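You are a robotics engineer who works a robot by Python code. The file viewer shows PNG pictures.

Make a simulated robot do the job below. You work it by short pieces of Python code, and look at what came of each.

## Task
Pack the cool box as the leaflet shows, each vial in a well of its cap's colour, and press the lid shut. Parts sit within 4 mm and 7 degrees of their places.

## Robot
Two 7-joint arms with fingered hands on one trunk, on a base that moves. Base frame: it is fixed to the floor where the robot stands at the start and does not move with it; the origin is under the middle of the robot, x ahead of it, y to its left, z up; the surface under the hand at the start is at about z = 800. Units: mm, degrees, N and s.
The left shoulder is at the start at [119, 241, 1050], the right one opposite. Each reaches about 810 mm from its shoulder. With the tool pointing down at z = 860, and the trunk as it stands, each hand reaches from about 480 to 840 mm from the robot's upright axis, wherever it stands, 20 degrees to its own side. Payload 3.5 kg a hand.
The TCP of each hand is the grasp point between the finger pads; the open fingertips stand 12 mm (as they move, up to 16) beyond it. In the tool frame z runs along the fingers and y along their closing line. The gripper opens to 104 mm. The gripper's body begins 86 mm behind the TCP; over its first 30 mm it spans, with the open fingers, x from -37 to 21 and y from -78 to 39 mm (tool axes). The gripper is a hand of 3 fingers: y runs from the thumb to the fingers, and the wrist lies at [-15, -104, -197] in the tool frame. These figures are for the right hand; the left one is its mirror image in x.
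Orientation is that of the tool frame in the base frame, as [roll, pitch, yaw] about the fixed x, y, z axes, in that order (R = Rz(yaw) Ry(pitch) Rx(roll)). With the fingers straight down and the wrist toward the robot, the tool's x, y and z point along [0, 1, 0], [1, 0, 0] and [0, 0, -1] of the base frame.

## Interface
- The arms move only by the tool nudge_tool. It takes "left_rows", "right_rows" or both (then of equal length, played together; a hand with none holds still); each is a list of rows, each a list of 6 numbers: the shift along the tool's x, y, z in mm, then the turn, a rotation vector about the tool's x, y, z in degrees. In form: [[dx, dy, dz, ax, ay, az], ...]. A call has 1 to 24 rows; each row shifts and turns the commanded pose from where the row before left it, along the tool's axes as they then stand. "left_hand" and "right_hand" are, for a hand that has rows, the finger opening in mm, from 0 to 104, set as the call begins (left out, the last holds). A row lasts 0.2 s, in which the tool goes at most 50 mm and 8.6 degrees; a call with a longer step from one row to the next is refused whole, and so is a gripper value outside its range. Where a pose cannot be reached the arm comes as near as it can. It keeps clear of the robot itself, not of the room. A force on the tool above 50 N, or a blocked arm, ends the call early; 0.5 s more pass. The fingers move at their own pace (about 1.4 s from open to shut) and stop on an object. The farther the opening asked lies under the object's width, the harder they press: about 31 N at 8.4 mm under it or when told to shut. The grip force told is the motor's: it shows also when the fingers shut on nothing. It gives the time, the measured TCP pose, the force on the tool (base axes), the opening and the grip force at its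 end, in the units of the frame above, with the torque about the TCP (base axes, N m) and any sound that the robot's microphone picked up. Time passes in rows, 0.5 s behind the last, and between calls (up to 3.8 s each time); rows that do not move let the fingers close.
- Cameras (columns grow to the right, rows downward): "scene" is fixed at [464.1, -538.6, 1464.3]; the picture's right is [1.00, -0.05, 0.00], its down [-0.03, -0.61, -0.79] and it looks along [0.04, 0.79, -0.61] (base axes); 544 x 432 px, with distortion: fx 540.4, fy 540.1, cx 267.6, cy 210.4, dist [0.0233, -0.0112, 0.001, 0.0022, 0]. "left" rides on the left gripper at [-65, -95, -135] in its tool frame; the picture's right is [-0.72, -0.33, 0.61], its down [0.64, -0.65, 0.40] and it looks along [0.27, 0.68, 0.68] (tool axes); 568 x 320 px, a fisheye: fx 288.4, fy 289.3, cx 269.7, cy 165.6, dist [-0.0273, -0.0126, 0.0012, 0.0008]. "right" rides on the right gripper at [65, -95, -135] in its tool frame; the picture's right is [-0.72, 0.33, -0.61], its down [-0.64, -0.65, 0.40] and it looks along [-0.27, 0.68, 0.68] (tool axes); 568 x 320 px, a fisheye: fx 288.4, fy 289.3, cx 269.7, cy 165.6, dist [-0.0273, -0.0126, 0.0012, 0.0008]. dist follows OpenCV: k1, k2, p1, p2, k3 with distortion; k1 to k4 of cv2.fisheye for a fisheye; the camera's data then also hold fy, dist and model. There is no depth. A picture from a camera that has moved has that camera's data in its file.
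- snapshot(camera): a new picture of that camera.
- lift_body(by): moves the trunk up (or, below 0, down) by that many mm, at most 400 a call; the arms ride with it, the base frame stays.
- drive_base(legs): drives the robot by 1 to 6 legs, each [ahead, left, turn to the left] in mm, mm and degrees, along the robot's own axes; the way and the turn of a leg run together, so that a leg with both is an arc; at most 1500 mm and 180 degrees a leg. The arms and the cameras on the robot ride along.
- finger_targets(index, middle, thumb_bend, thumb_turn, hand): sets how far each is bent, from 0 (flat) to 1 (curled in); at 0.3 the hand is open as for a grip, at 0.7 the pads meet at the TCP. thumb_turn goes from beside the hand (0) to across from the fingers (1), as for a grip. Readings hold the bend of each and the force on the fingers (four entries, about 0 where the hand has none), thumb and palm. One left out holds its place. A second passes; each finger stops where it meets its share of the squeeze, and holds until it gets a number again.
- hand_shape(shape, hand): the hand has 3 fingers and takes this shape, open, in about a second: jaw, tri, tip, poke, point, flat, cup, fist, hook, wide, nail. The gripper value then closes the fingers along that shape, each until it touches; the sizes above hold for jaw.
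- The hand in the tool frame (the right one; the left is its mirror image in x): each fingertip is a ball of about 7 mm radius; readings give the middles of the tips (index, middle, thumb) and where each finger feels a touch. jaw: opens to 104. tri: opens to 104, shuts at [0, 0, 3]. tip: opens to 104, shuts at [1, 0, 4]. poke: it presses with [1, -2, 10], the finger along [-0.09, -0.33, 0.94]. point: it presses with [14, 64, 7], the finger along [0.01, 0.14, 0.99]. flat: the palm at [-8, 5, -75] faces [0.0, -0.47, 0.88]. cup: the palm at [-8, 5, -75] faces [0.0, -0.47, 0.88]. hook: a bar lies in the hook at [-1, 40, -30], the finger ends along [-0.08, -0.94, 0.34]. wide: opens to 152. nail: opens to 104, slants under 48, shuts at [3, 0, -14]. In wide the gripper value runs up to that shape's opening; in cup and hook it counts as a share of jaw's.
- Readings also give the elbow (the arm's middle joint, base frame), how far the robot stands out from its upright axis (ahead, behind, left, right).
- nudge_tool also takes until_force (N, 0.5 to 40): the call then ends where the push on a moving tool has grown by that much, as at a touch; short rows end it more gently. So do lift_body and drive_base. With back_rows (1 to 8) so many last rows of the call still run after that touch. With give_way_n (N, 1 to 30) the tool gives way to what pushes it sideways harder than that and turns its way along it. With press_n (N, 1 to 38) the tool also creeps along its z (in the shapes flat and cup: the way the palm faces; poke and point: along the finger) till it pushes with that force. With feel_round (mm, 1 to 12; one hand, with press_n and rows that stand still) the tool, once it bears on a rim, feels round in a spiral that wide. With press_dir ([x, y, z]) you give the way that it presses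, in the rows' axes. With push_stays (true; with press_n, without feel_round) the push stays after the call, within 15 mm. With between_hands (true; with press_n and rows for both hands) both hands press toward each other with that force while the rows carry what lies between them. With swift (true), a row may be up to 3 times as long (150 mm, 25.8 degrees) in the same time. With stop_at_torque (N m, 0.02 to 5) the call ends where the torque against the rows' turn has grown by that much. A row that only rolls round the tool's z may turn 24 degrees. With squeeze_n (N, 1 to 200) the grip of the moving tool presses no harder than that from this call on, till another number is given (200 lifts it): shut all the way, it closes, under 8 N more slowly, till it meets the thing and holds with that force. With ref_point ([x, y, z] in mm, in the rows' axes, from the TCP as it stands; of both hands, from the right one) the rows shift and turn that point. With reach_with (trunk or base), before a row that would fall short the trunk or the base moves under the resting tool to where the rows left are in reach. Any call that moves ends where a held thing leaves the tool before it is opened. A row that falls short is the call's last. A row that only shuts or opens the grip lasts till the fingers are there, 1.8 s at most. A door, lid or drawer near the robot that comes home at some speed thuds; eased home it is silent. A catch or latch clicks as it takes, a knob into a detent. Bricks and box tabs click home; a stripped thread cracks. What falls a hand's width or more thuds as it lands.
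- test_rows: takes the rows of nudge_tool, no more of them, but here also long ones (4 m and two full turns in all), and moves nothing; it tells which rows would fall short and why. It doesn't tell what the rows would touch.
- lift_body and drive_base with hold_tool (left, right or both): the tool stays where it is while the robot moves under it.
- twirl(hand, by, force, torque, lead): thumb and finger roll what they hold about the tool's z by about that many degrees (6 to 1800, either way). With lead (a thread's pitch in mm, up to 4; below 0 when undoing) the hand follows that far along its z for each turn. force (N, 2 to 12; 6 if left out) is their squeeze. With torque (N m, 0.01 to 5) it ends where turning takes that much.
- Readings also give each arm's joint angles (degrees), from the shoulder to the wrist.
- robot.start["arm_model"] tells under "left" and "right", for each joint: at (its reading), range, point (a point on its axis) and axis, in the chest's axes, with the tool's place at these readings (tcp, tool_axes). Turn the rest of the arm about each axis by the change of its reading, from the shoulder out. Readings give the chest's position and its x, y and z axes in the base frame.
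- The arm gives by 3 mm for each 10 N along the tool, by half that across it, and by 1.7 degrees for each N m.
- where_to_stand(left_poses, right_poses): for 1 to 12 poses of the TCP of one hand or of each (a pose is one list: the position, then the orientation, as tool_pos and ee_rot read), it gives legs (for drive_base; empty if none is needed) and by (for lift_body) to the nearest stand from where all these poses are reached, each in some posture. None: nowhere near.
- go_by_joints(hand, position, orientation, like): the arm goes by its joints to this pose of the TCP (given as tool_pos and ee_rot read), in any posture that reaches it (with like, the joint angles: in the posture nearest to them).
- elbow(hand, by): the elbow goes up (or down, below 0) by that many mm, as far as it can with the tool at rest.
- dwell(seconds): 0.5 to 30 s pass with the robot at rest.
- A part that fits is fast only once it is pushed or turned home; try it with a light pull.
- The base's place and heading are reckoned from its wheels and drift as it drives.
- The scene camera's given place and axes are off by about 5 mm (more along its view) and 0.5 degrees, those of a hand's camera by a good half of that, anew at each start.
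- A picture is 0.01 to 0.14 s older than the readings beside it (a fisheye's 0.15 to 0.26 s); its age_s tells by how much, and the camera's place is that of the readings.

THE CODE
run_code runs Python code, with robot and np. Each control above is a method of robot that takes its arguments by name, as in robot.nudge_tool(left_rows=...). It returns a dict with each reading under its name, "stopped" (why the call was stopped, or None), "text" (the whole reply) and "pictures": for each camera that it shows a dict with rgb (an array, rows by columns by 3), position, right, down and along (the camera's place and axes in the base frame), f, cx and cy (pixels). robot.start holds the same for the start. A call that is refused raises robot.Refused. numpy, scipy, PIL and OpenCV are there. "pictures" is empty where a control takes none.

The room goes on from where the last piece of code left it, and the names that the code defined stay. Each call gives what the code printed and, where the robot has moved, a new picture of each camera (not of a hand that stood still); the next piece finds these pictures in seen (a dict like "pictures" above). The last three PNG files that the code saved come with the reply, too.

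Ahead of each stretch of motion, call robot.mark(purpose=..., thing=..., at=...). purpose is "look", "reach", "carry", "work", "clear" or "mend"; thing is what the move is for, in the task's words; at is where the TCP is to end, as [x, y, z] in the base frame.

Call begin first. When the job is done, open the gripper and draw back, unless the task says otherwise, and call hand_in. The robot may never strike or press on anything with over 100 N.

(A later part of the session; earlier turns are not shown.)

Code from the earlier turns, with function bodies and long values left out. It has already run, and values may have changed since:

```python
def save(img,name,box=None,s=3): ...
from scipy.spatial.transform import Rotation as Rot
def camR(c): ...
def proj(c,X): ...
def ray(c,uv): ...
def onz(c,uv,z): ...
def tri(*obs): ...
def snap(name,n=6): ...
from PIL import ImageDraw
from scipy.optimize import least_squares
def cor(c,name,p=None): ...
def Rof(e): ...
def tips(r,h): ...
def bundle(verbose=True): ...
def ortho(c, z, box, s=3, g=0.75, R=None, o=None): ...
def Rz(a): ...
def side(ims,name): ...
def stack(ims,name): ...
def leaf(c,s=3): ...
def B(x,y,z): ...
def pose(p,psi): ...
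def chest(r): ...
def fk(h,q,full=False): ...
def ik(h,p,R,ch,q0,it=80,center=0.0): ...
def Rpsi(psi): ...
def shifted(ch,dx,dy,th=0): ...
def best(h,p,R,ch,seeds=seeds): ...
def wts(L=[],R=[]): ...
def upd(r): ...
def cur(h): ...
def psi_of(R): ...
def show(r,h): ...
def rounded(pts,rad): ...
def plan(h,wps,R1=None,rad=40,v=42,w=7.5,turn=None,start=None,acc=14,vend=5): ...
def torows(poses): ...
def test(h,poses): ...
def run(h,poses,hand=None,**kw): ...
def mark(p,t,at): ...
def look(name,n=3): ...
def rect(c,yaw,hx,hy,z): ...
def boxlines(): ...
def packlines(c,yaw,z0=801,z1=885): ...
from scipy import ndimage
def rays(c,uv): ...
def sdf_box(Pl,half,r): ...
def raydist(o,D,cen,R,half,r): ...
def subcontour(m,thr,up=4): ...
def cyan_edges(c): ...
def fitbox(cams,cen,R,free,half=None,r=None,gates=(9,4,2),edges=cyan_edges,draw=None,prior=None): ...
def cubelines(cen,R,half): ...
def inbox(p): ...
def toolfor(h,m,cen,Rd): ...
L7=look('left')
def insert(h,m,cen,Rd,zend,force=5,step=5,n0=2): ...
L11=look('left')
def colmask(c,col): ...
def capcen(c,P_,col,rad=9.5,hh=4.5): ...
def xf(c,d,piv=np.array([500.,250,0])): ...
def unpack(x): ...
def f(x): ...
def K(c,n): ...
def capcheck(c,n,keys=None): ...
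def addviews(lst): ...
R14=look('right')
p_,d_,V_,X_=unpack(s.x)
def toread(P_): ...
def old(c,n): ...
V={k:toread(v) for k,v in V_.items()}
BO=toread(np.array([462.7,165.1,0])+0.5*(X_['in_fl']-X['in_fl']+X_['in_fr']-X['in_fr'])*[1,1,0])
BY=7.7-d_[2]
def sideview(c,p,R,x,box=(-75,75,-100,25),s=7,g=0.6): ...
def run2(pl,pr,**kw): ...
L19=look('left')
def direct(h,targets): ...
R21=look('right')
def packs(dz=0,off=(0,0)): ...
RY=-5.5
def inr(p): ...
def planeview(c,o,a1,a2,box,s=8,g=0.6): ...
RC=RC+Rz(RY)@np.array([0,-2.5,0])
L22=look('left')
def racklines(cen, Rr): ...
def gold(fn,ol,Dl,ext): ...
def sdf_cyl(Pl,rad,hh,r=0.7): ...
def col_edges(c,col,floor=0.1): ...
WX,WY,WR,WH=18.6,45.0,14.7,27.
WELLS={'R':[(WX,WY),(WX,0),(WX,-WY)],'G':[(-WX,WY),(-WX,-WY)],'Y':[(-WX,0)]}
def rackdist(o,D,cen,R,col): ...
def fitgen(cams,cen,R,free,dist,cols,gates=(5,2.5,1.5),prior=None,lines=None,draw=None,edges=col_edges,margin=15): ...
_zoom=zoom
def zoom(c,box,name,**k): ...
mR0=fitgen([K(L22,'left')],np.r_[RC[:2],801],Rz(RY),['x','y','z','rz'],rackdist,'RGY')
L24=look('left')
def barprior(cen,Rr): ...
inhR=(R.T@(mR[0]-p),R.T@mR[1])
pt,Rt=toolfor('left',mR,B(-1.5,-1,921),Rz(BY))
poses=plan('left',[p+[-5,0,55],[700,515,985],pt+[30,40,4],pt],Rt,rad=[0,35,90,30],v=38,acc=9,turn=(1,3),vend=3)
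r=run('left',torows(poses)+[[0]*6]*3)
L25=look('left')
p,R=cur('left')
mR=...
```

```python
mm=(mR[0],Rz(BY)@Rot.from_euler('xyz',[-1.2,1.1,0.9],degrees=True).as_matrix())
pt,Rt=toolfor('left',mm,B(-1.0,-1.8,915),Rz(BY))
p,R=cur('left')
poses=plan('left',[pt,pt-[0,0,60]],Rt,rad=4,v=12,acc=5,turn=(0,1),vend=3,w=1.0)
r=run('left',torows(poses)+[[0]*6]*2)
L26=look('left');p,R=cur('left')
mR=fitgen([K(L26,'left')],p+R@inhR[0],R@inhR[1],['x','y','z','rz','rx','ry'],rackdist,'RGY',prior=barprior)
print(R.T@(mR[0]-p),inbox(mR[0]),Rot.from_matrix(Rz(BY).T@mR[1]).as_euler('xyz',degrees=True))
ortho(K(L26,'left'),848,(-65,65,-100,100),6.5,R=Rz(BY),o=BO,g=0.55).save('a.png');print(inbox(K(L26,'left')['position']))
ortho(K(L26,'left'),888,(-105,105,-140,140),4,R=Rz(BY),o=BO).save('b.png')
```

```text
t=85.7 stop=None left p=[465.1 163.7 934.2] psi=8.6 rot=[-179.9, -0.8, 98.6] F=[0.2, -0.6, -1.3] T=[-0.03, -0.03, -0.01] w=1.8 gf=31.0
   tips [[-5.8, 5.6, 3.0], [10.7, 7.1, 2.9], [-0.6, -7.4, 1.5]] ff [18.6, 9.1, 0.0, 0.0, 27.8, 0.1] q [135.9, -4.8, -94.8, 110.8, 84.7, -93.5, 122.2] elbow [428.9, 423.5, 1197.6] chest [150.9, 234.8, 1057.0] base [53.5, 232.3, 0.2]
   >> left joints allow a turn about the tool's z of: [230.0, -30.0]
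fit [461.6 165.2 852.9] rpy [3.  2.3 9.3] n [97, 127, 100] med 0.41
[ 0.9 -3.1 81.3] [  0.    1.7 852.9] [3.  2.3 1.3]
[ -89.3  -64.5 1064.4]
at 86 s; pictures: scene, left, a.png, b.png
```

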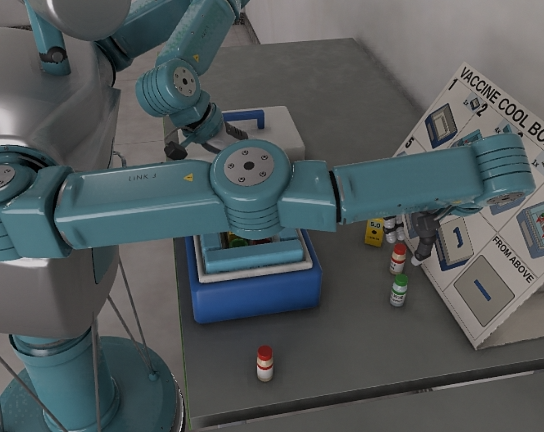

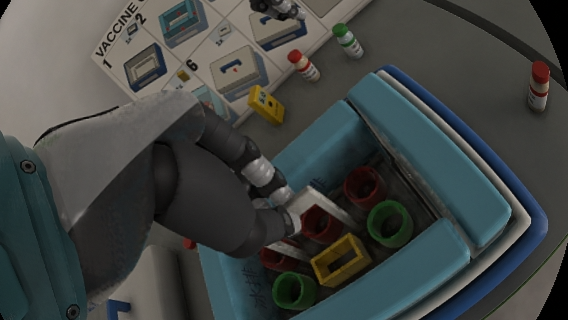

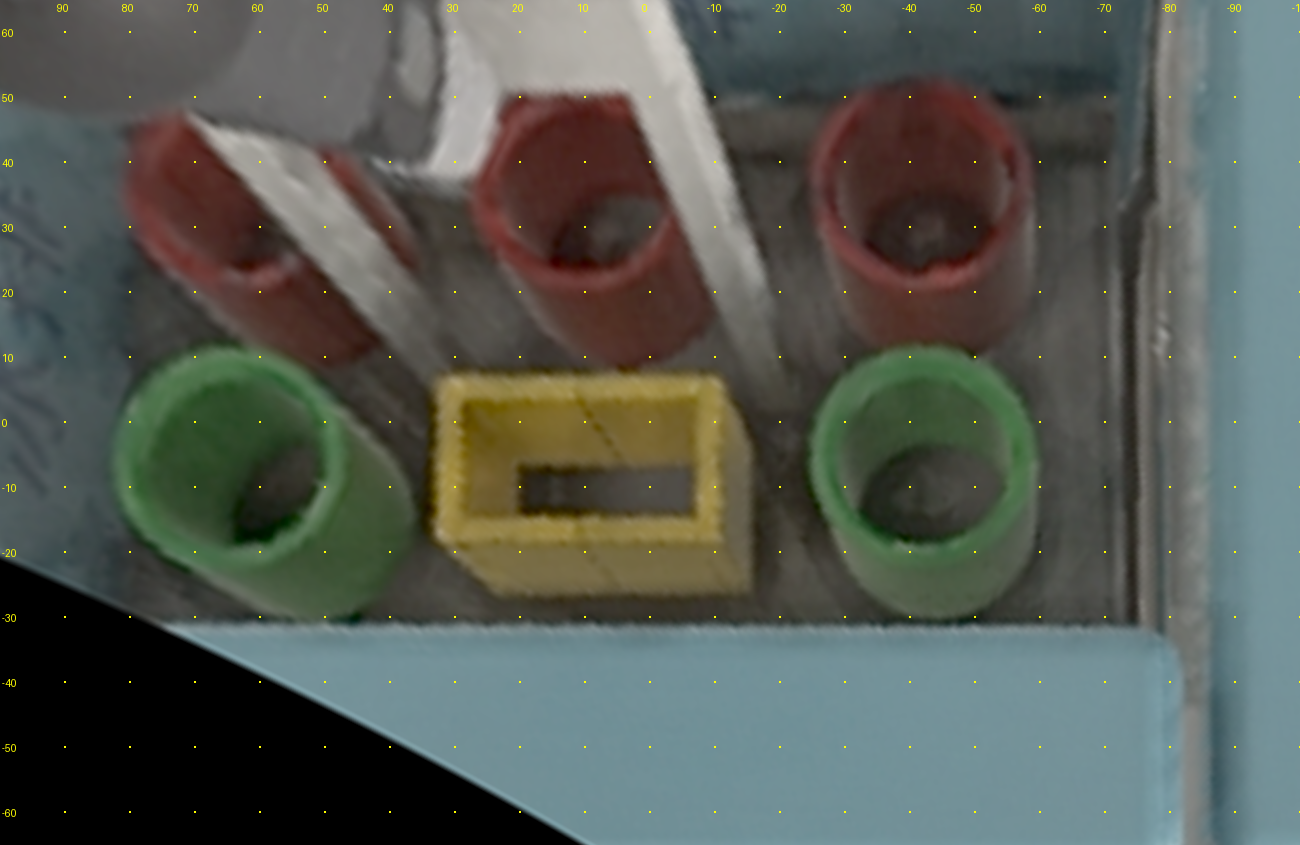

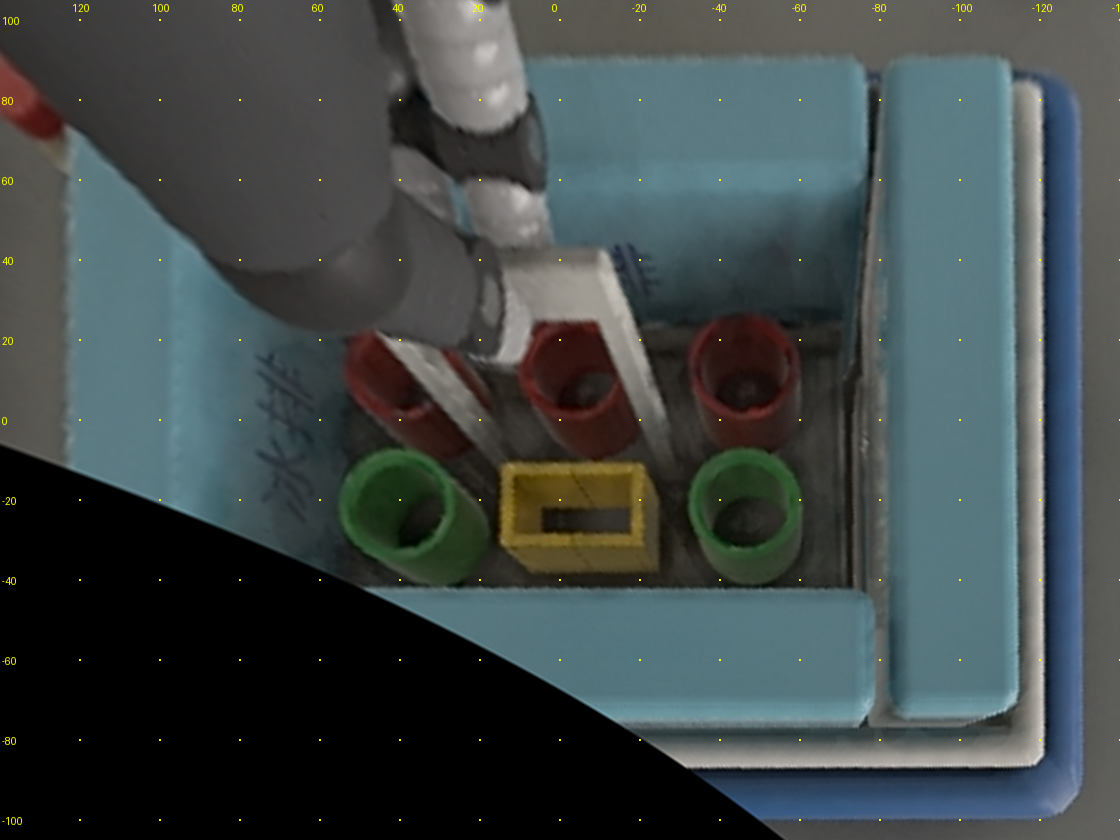

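```python
p,R=cur('left')
d0=Rz(BY)@np.array([0,-0.6,0])
poses=[(p,R)]+[(p+d0*min(1,k/2)-[0,0,3.0*k],R) for k in range(1,12)]
r=run('left',poses,until_force=4)
L27=look('left');p,R=cur('left');print(inbox(p))
ortho(K(L27,'left'),851,(-65,65,-100,100),6.5,R=Rz(BY),o=BO,g=0.5).save('a.png');print(inbox(K(L27,'left')['position']))
```

```text
t=88.5 stop=stopped in row 11 (left hand): the force on the tool changed by as much as was asked; the commanded pose now lies on the row's line, as far along as the tool got left p=[465.1 161.9 906.1] psi=8.5 rot=[-179.9, -0.7, 98.5] F=[-0.5, -1.4, 0.0] T=[-0.05, 0.02, -0.06] w=1.6 gf=30.9
   tips [[-5.8, 5.6, 3.0], [13.1, 7.5, 3.2], [-0.6, -7.4, 1.5]] ff [17.9, 11.0, 0.1, 0.0, 29.5, 0.0] q [129.7, -5.6, -95.4, 111.9, 79.2, -95.8, 124.3] elbow [442.2, 417.1, 1170.0] chest [150.9, 234.7, 1057.0] base [53.5, 232.3, 0.2]
   >> left joints allow a turn about the tool's z of: [240.0, -30.0]
   >> stopped in row 11 (left hand): the force on the tool changed by as much as was asked; the commanded pose now lies on the row's line, as far along as the tool got
[  3.   -2.  906.1]
[ -90.8  -64.9 1038.2]
at 88 s; pictures: scene, left, a.png
```

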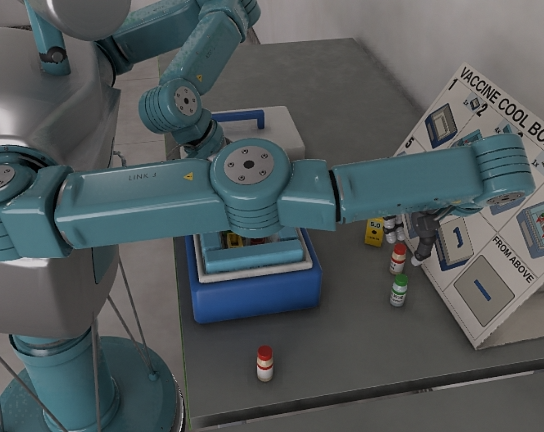

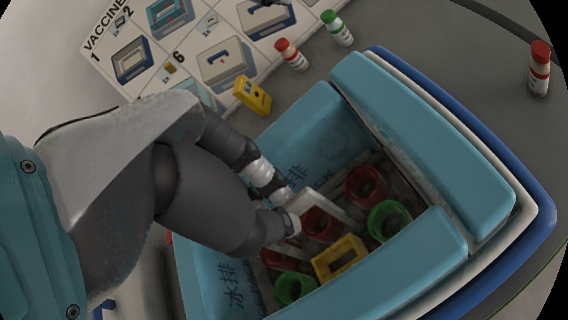

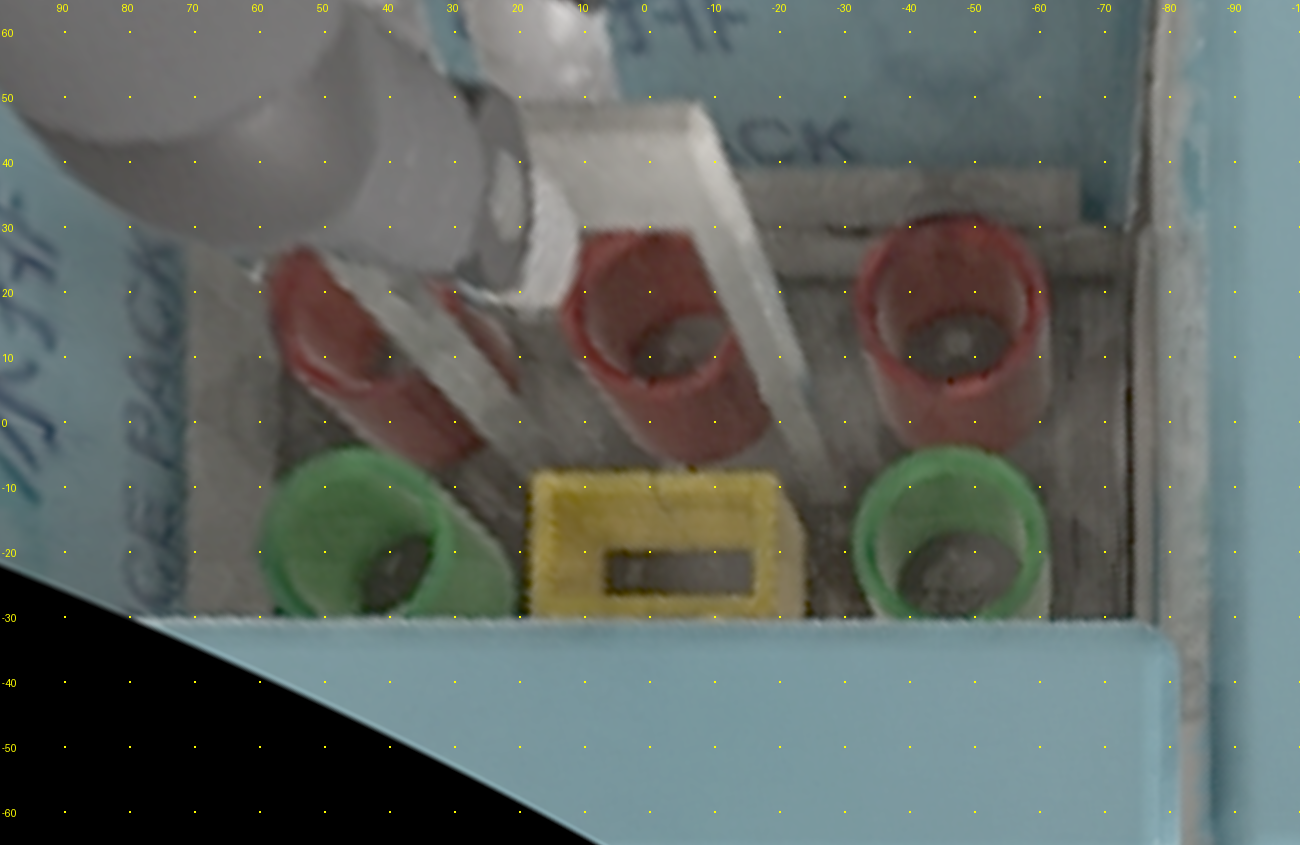

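```python
def facing(c,P_,box,s=12):
    d=P_-c['position'];d[2]=0;d/=np.linalg.norm(d);a1=np.array([d[1],-d[0],0])
    return planeview(c,np.r_[P_[:2],0],a1,np.array([0,0,1.]),box,s=s)
side([facing(K(c,n),V[k].copy(),(-20,20,790,870),s=9) for c,n,k in[(R14,'right','R3'),(R21,'right','G2'),(L19,'left','G1'),(L11,'left','R1')]],'a.png')
LG=toread(X_['LG']);print(LG)
side([ortho(K(c,'left') if new else old(c,'left'),863,(-30,30,-30,30),7,R=np.eye(3),o=np.r_[LG[:2],0],g=0.6) for c,new in[(L7,0),(L11,1),(L27,1)]],'b.png')
```

```text
[695.9 199.3 863. ]
at 88 s; pictures: a.png, b.png
```

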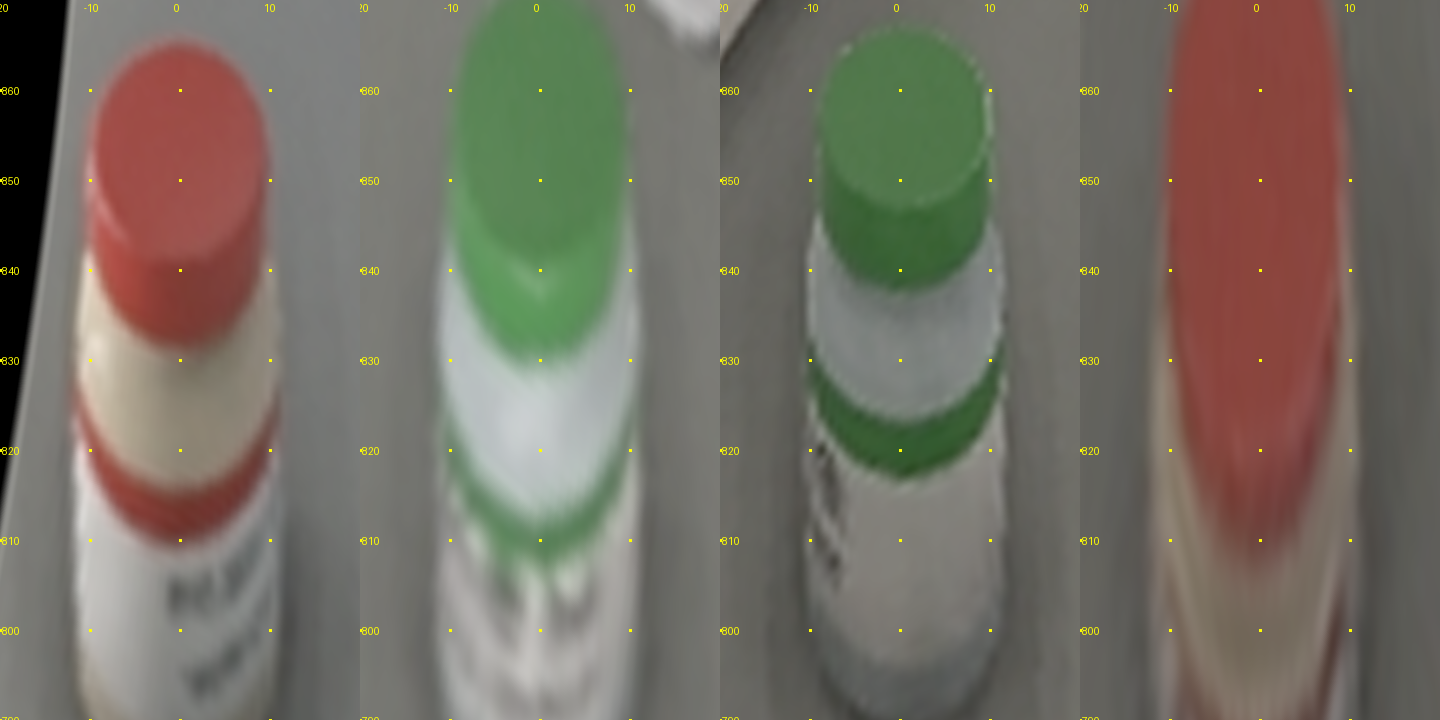

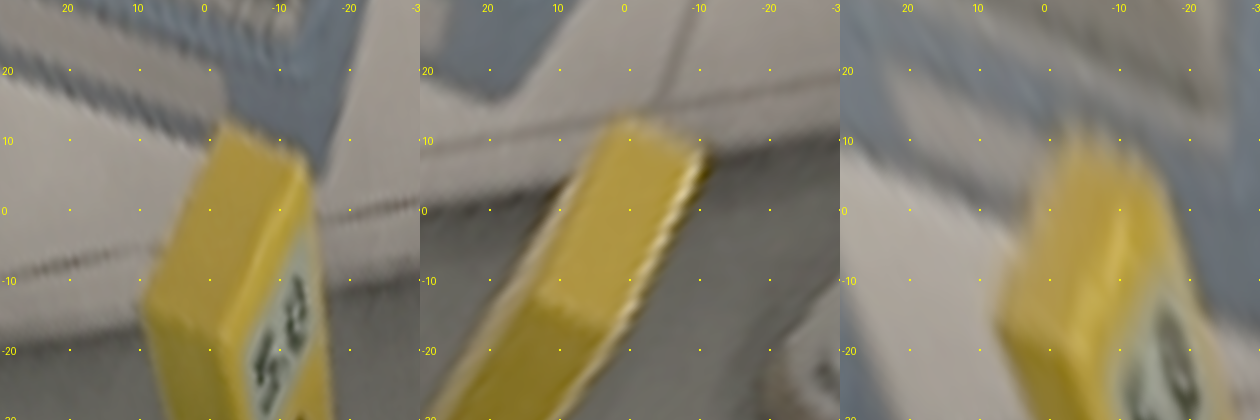

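```python
RB=np.array([-0.5,-0.8])   # rack centre in my box frame, as the left camera sees it
p,R=cur('left')
mark('clear','vial rack',p+[0,0,35])
r=run('left',[[0]*6],hand=26)
VZ=853.3
def vgrasp(h,k,psi,z=VZ):
    R=Rpsi(psi);return np.r_[V[k][:2],z]-R@np.array([2.5 if h=='left' else -2.5,1.0,0]),R
gL,RL=vgrasp('left','R1',-50);gR,RR=vgrasp('right','G2',62)
p,R=cur('left')
pl=plan('left',[p+[0,0,38],gL+[-10,-20,92],gL+[0,0,35],gL],RL,rad=[0,18,40,18],v=34,acc=10,vend=3,turn=(1,3))
pr=plan('right',[gR+[0,0,30],gR],RR,rad=12,v=14,acc=5,vend=3,turn=(0,1),w=5)
test('left',pl);test('right',pr)
mark('reach','red vial',gL)
r=run2(torows(pl)+[[0]*6]*3,pr,left_hand=38,right_hand=38)
L28=look('left');R28=look('right')
def vlines(bot,Rv):
    L=[]
    for z,rad in[(0,11.2),(53.5,9.75),(44,9.75),(29,11.2)]:
        q=[bot+Rv@np.array([rad*np.cos(a),rad*np.sin(a),z]) for a in np.linspace(0,2*np.pi,17)];L+=list(zip(q[:-1],q[1:]))
    return L
side([zoom(K(L28,'left'),(240,160,370,290),'/tmp/t.png',s=5.3,g=0.6,lines=vlines(np.r_[V['R1'][:2],801],np.eye(3))),zoom(K(R28,'right'),(175,165,305,295),'/tmp/t.png',s=5.3,g=0.6,lines=vlines(np.r_[V['G2'][:2],801],np.eye(3)))],'a.png')
```

```text
t=89.8 stop=None left p=[465.3 162.2 906.2] psi=8.6 rot=[-179.9, -0.8, 98.6] F=[-0.1, -0.2, 0.3] T=[0.0, -0.01, -0.02] w=27.2 gf=0.3
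   tips [[-5.9, 20.3, 3.7], [12.4, 19.8, 3.4], [0.2, -21.8, 2.7]] ff [0.0, 0.0, 0.0, 0.0, 0.0, 0.0] q [129.8, -5.7, -95.5, 111.8, 79.3, -95.9, 124.3] elbow [442.2, 417.1, 1170.0] chest [150.9, 234.8, 1057.1] base [53.5, 232.3, 0.2]
   >> left joints allow a turn about the tool's z of: [240.0, -30.0]
14 rows: every row is in reach
left fingertips at the last pose, as now bent (base frame): [[561.0, 336.0, 849.0], [575.0, 348.0, 850.0], [538.0, 372.0, 850.0]]
14 rows: every row is in reach
right fingertips at the last pose, as now bent (base frame): [[709.0, 82.0, 850.0], [724.0, 74.0, 850.0], [688.0, 29.0, 851.0]]
t=93.4 stop=None left p=[551.4 355.9 852.6] psi=-49.8 rot=[-180.0, 0.1, 40.2] F=[0.2, -0.7, -0.1] T=[0.0, 0.0, -0.01] w=38.8 gf=0.0
   tips [[-6.7, 25.5, 4.5], [10.7, 25.6, 3.5], [-0.2, -27.1, 2.9]] ff [0.1, 0.0, 0.1, 0.1, 0.0, 0.1] q [111.3, 52.6, -96.3, 123.3, 76.1, -52.2, 26.2] elbow [374.2, 701.4, 1065.1] chest [153.0, 235.7, 1057.1] base [53.5, 232.3, 0.2]
   >> left joints allow a turn about the tool's z of: [190.0, -140.0]
   >> right joints allow a turn about the tool's z of: [170.0, -40.0]
t=93.4 stop=None right p=[702.1  53.8 854.5] psi=62.1 rot=[-180.0, 0.1, 152.1] F=[-0.8, 1.1, -1.0] T=[-0.03, 0.01, 0.03] w=37.4 gf=0.0
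   tips [[5.2, 25.9, 3.8], [-11.1, 25.4, 3.8], [0.6, -26.7, 2.5]] ff [0.0, 0.0, 0.0, 0.1, 0.1, 0.0] q [97.7, 39.9, -75.3, 75.1, 99.5, -64.7, -31.0] elbow [419.4, -177.3, 1022.3] chest [153.0, 235.7, 1057.1] base [53.5, 232.3, 0.2]
   >> left joints allow a turn about the tool's z of: [190.0, -140.0]
   >> right joints allow a turn about the tool's z of: [170.0, -40.0]
at 93 s; pictures: scene, right, left, a.png
```

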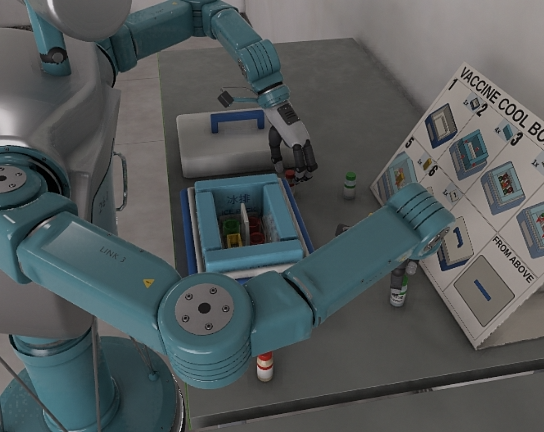

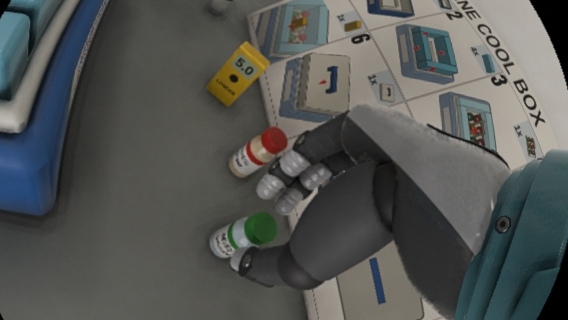

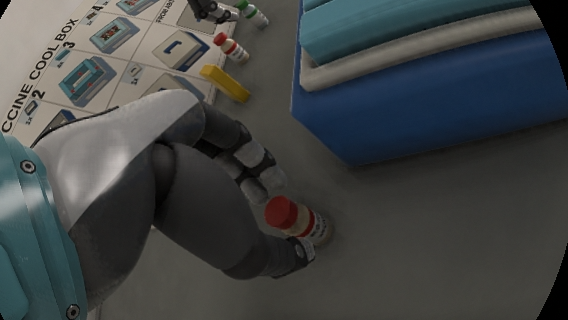

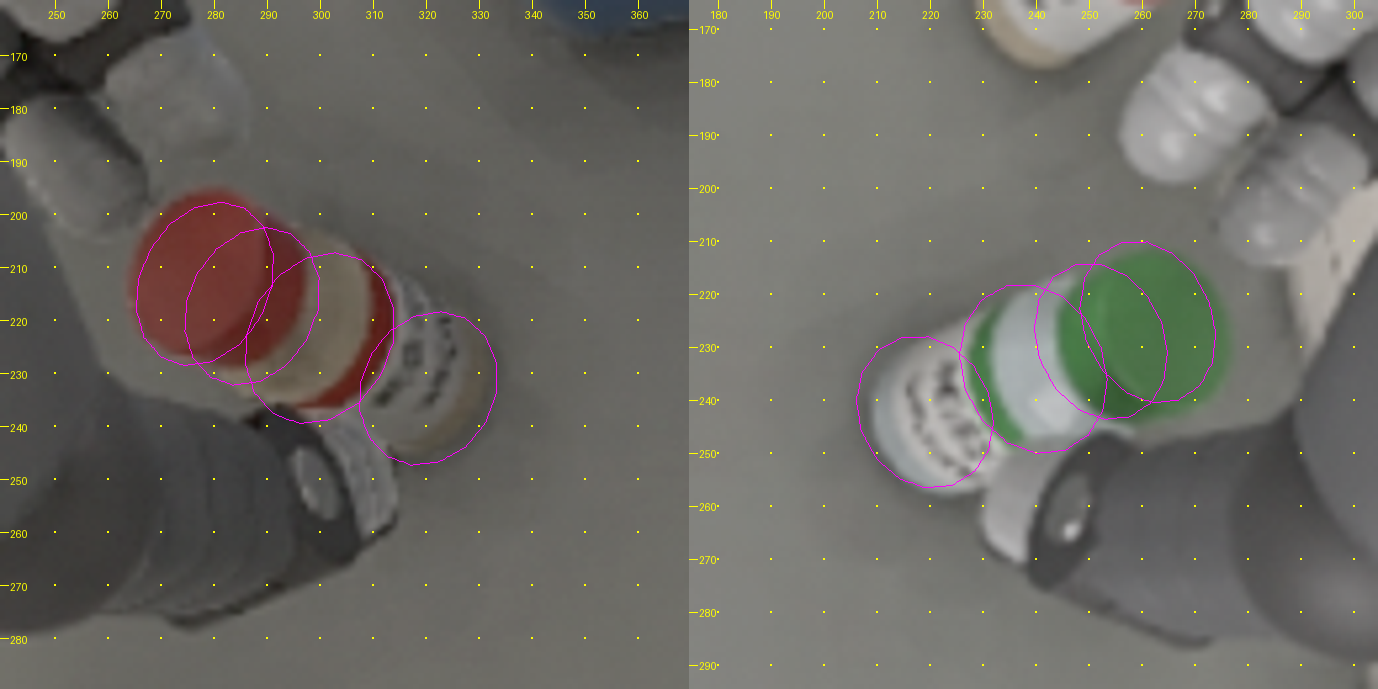

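```python
VP=dict(cap=(44.3,53.5,9.75),b0=28.3,b1=33.0,rb=11.2)
def vialdist(o,D,bot,R,col):
    ol=R.T@(o-bot);Dl=D@R;ds=[]
    for z0,z1,rad in[VP['cap'],(VP['b0'],40,VP['rb']),(VP['b1'],41,VP['rb'])]:
        ds.append(gold(lambda P_:sdf_cyl(P_,rad,(z1-z0)/2,0.4),ol-np.array([0,0,(z0+z1)/2]),Dl,20))
    ds=np.array(ds);return ds[np.abs(ds).argmin(0),np.arange(ds.shape[1])]
def vfit(h,c,bot,Rv,col,free=('x','y'),draw=None,prior=None,gates=(3,2,1.2)):
    m=fitgen([K(c,h)],bot,Rv,list(free),vialdist,col,lines=vlines,draw=draw,gates=gates,prior=prior,margin=25)
    p,R=cur(h);print('  cap in tool',R.T@(m[0]+m[1]@[0,0,49]-p),'bottom in tool',R.T@(m[0]-p));return m
mL=vfit('left',L28,np.r_[V['R1'][:2],801]+[1,-1,0],np.eye(3),'R',draw='a.png')
mG=vfit('right',R28,np.r_[V['G2'][:2],801]+[2,0,0],np.eye(3),'G',draw='b.png')
_=vfit('left',L28,*mL,'R',free=('x','y','z'));_=vfit('right',R28,*mG,'G',free=('x','y','z'))
```

```text
fit [556. 355. 801.] rpy [0. 0. 0.] n [86] med 0.33
  cap in tool [3.  3.6 2.6] bottom in tool [ 3.1  3.6 51.6]
fit [706.7  52.9 801. ] rpy [0. 0. 0.] n [74] med 0.27
  cap in tool [-4.5  1.4  4.5] bottom in tool [-4.4  1.4 53.5]
fit [554.1 355.7 803.6] rpy [0. 0. 0.] n [86] med 0.16
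  cap in tool [2.  1.9 0. ] bottom in tool [ 2.   1.9 49. ]
fit [705.6  52.3 802.7] rpy [0. 0. 0.] n [74] med 0.15
  cap in tool [-3.8  0.3  2.8] bottom in tool [-3.7  0.3 51.8]
at 93 s; pictures: a.png, b.png
```

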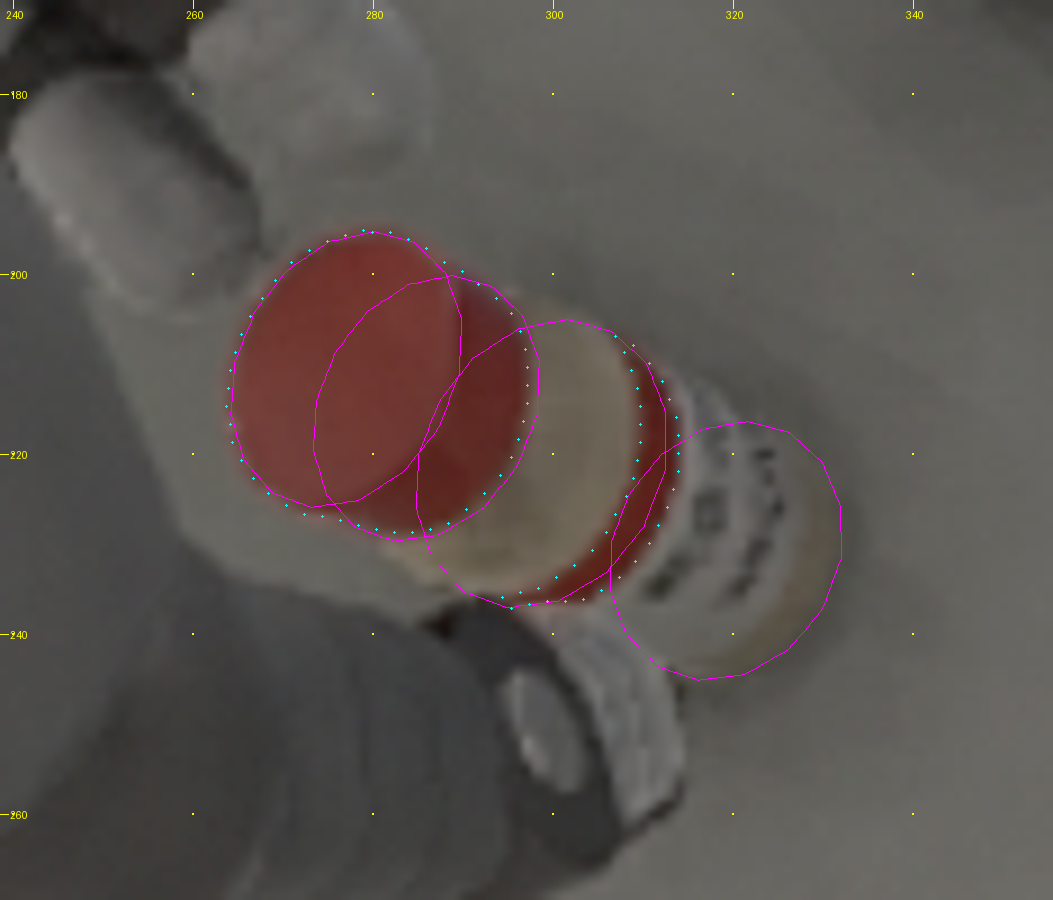

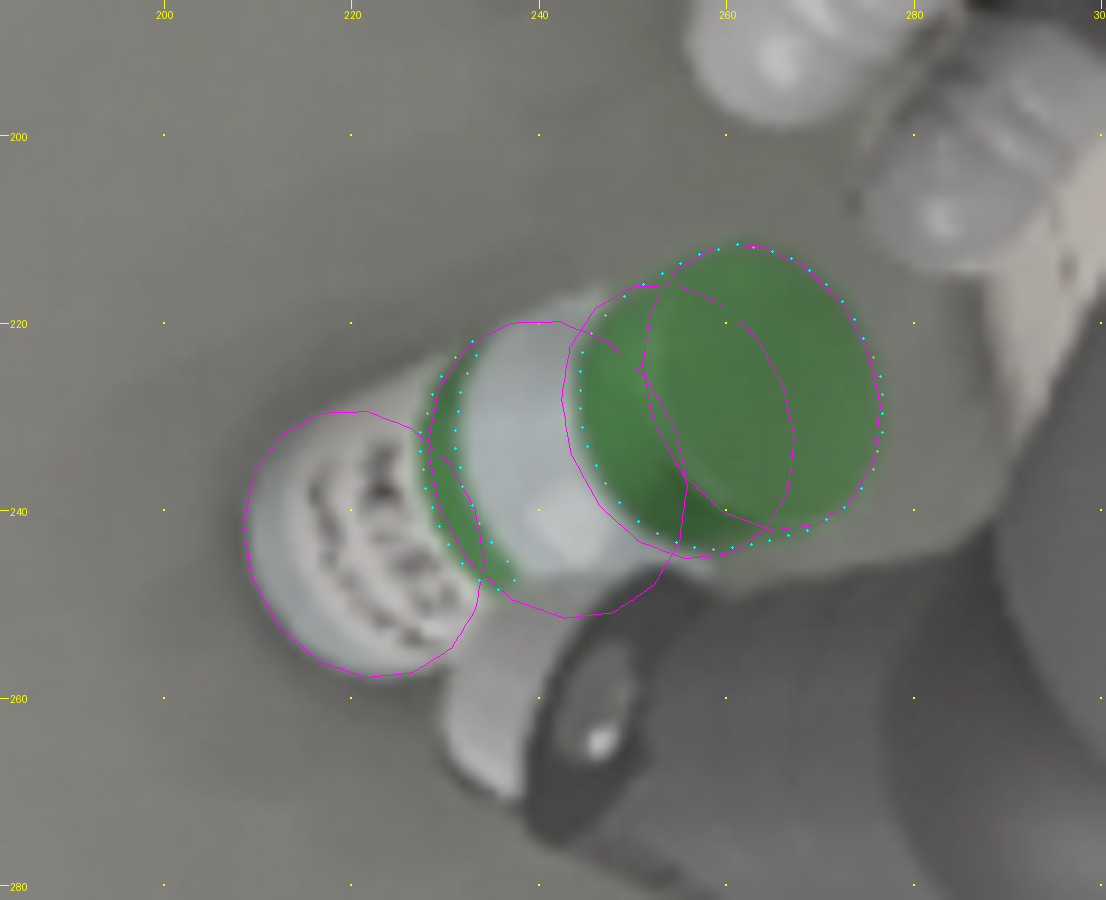

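```python
VP.update(cap=(45.7,53.7,9.8),b0=27.5,b1=32.3)
r=run('left',[[0.3,1.3,-0.6,0,0,0],[0.3,1.3,-0.6,0,0,0]],hand=26)
r=run('left',[[0]*6],hand=9)
print(r.get('left_touch'))
L29=look('left')
mL=vfit('left',L29,*mL,'R',free=('x','y','rx','ry'),draw='a.png')
```

```text
t=94.3 stop=None left p=[553.6 354.  854.4] psi=-49.8 rot=[-180.0, 0.1, 40.2] F=[0.3, 0.0, 0.3] T=[0.0, -0.03, -0.02] w=28.8 gf=0.0
   tips [[-5.7, 20.1, 3.4], [11.0, 21.8, 3.4], [-0.3, -20.0, 1.7]] ff [0.0, 0.0, 0.1, 0.0, 0.1, 0.1] q [111.4, 52.0, -96.1, 122.6, 76.4, -52.4, 26.1] elbow [377.5, 697.0, 1068.4] chest [153.0, 235.7, 1057.1] base [53.5, 232.3, 0.2]
   >> left joints allow a turn about the tool's z of: [190.0, -140.0]
t=95.0 stop=None left p=[553.5 354.1 854.3] psi=-49.8 rot=[-180.0, 0.1, 40.2] F=[0.6, 0.0, -0.3] T=[-0.01, -0.01, 0.0] w=18.5 gf=0.6
   tips [[-6.0, 15.7, 4.2], [11.2, 13.1, 3.0], [-1.0, -14.8, 2.9]] ff [2.1, 0.5, 0.0, 0.0, 2.7, 0.1] q [111.4, 52.0, -96.1, 122.7, 76.4, -52.3, 26.1] elbow [377.5, 697.0, 1068.4] chest [153.0, 235.7, 1057.1] base [53.5, 232.3, 0.2]
   >> left joints allow a turn about the tool's z of: [190.0, -140.0]
[[-2.9, 10.9, 4.0], [6.1, 9.0, 3.8], [0.1, -7.6, 3.3]]
fit [555.4 353.8 801. ] rpy [-0.5 -0.8  0. ] n [66] med 0.16
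  cap in tool [1.  0.6 4.3] bottom in tool [ 1.4  1.4 53.3]
at 95 s; pictures: scene, left, a.png
```

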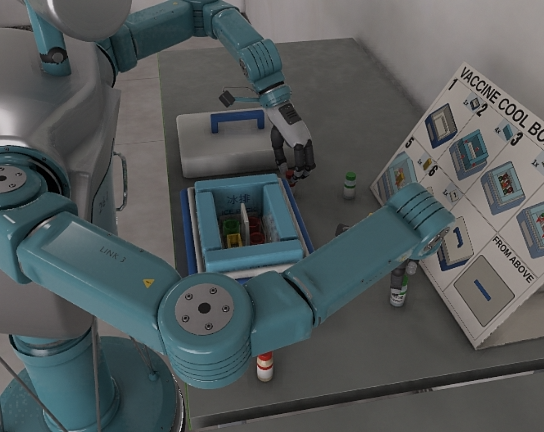

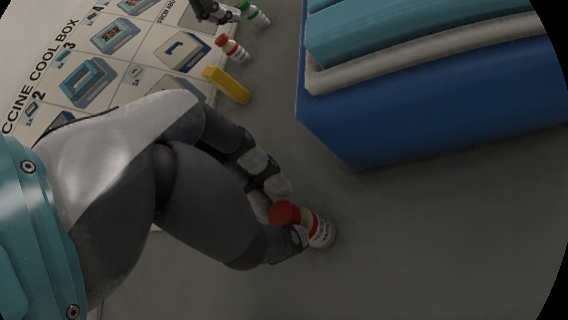

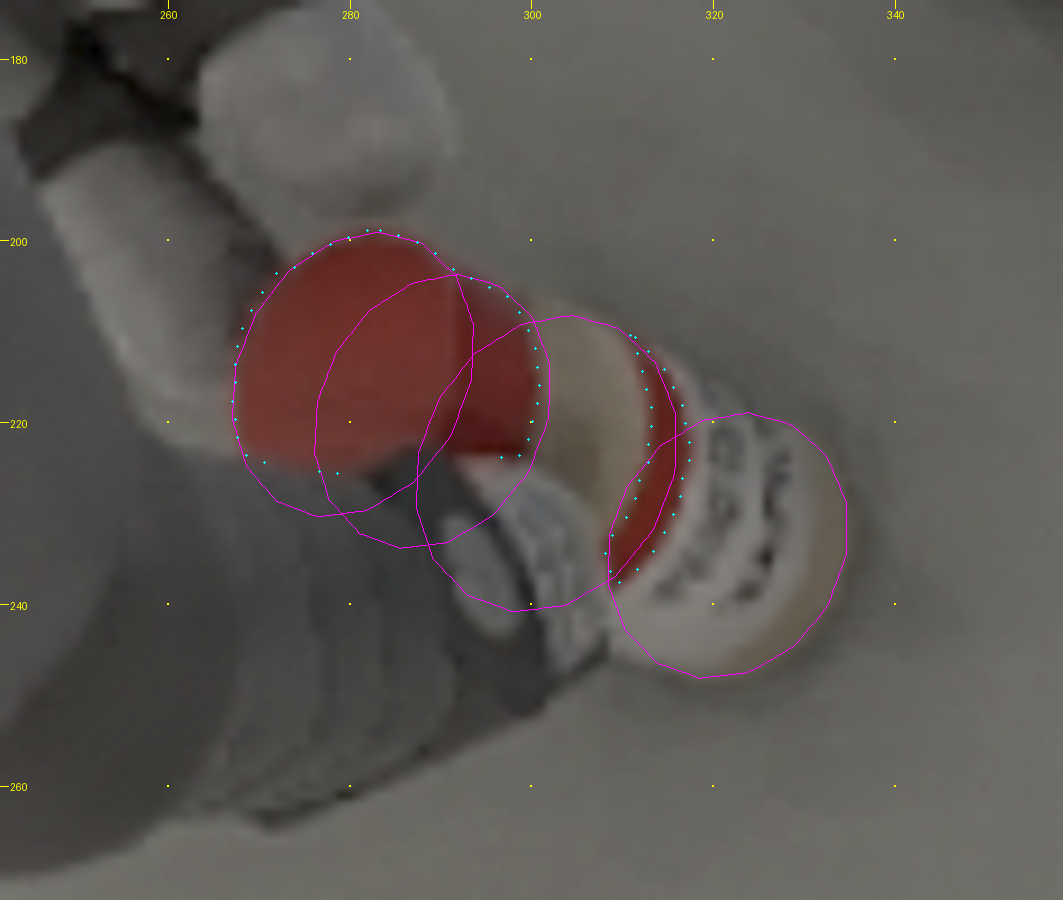

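```python
r=run('left',[[0]*6]*2)
print(r.get('left_touch'))
L30=look('left')
mL=vfit('left',L30,*mL,'R',free=('x','y','rx','ry'),draw='a.png')
```

```text
t=95.9 stop=None left p=[553.6 354.  854.6] psi=-49.8 rot=[179.9, 0.1, 40.2] F=[0.2, 0.3, 1.0] T=[0.04, 0.0, 0.0] w=12.3 gf=12.9
   tips [[-5.8, 14.1, 4.1], [10.9, 10.7, 4.1], [-1.2, -12.1, 1.9]] ff [15.1, 10.5, 0.0, 0.0, 19.7, 0.0] q [111.4, 52.0, -96.1, 122.7, 76.4, -52.3, 26.1] elbow [377.5, 697.0, 1068.4] chest [153.0, 235.7, 1057.2] base [53.5, 232.3, 0.2]
   >> left joints allow a turn about the tool's z of: [190.0, -140.0]
[[-3.4, 11.1, 4.6], [8.5, 9.0, 3.1], [-0.1, -7.5, 2.1]]
fit [556. 354. 801.] rpy [2.7 0.4 0. ] n [65] med 0.17
  cap in tool [0.7 3.5 4.7] bottom in tool [ 2.   1.5 53.6]
at 96 s; pictures: scene, left, a.png
```

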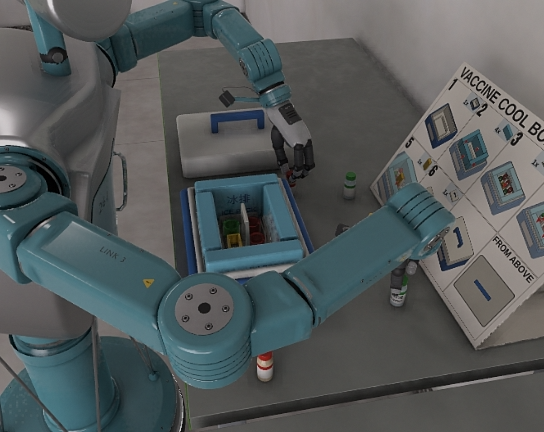

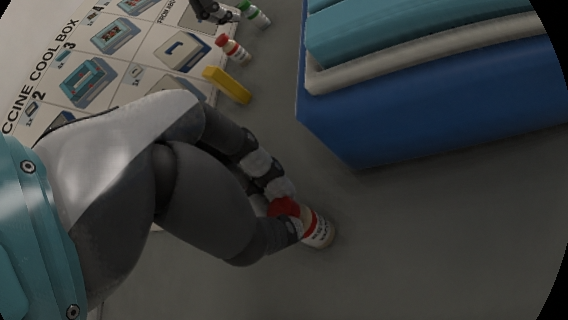

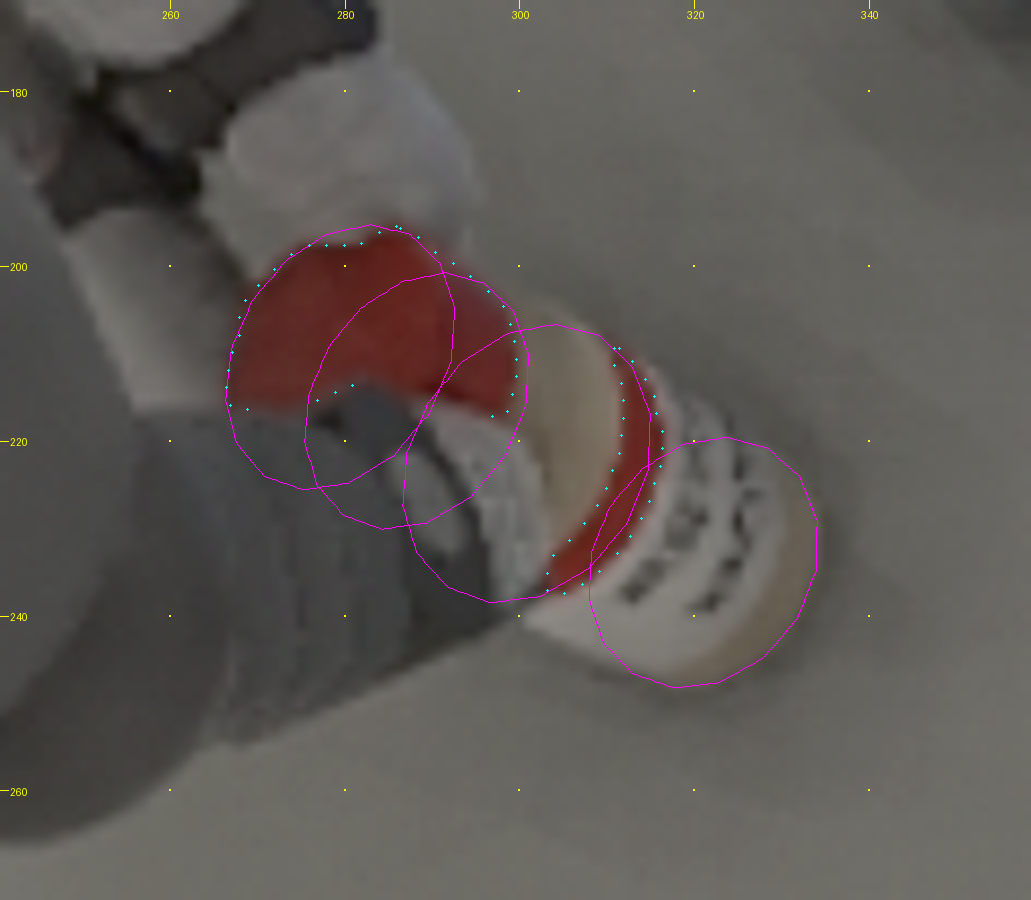

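```python
def vhand(h,m):
    p,R=cur(h);return R.T@(m[0]-p),R.T@m[1][:,2]
def vpose(inh,well,psi,lean,zb,zmid=843.):
    """tool pose that puts the vial's axis through the well at zmid, its foot at height zb; lean: degrees toward box +y"""
    ax=Rz(BY)@np.array([0,np.sin(np.radians(lean)),np.cos(np.radians(lean))])
    R0=Rpsi(psi);a0=R0@inh[1];c=np.cross(a0,ax);ang=np.arcsin(np.linalg.norm(c))
    R=Rot.from_rotvec(c/max(np.linalg.norm(c),1e-9)*ang).as_matrix()@R0
    bot=B(well[0],well[1],zmid)+ax*(zb-zmid)/ax[2]
    return bot-R@inh[0],R
inL=vhand('left',mL);print(inL)
well=RB+[WX,WY]
pt,Rt=vpose(inL,well,BY-80,-3.0,868);print(inbox(pt),Rot.from_matrix(Rt).as_euler('xyz',degrees=True))
p,R=cur('left')
mark('carry','red vial',vpose(inL,well,BY-80,-3.0,833)[0])
poses=plan('left',[[p[0],p[1],980],[pt[0],pt[1],982],pt],Rt,rad=[0,50,25],v=34,acc=10,vend=3,turn=(1,2))
print(np.array([inbox(q[0]) for q in poses]))
test('left',poses)
r=run('left',torows(poses)+[[0]*6]*3)
L31=look('left',6);S31=look('scene');p,R=cur('left')
Rv0=lambda ax:Rot.align_vectors([ax],[[0,0,1]])[0].as_matrix()
mL=vfit('left',L31,p+R@inL[0],Rv0(R@inL[1]),'R',free=('x','y','rx','ry'),draw='a.png',gates=(2,1.5,1))
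print(inbox(mL[0]),Rz(BY).T@mL[1][:,2]*57.3)
ortho(K(L31,'left'),851,(-60,60,-80,100),7,R=Rz(BY),o=BO,g=0.5).save('b.png');print(inbox(K(L31,'left')['position']))
```

```text
(array([ 2. ,  1.5, 53.6]), array([-0.,  0., -1.]))
[ 16.9  43.6 921.6] [-179.4    1.    18. ]
[[117.2 176.  854.6]
 [117.2 176.  864.5]
 [117.2 176.  883.1]
 [117.2 176.  910.3]
 [116.7 175.3 941.9]
 [108.4 164.3 969.6]
 [ 90.7 141.1 980.3]
 [ 71.6 115.8 980.9]
 [ 52.5  90.6 981.3]
 [ 33.9  66.  981.7]
 [ 19.6  47.1 973.5]
 [ 16.9  43.6 953.4]
 [ 16.9  43.6 937.6]
 [ 16.9  43.6 927. ]
 [ 16.9  43.6 921.6]]
14 rows: every row is in reach
left fingertips at the last pose, as now bent (base frame): [[471.0, 194.0, 917.0], [487.0, 202.0, 916.0], [469.0, 220.0, 919.0]]
t=99.4 stop=None left p=[473.6 209.4 922.1] psi=-72.3 rot=[-179.3, 0.8, 17.7] F=[-0.2, -0.3, -0.1] T=[0.0, 0.0, 0.0] w=13.2 gf=10.9
   tips [[-5.8, 14.1, 4.1], [12.3, 11.1, 3.0], [-0.5, -13.0, 2.5]] ff [7.7, 5.1, 0.0, 0.1, 9.4, 0.0] q [119.9, 27.8, -90.3, 120.4, 90.1, -55.1, 24.6] elbow [441.4, 592.7, 1117.5] chest [153.1, 235.7, 1057.2] base [53.5, 232.3, 0.2]
   >> left joints allow a turn about the tool's z of: [180.0, -170.0]
fit [476.4 208.2 868.4] rpy [0.4 0.1 0. ] n [64] med 0.22
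  cap in tool [2.3 2.4 4.6] bottom in tool [ 3.   2.7 53.6]
[ 20.6  42.3 868.4] [ 0.1 -0.4 57.3]
[ -53.3  124.9 1055.8]
at 99 s; pictures: scene, left, a.png, b.png
```

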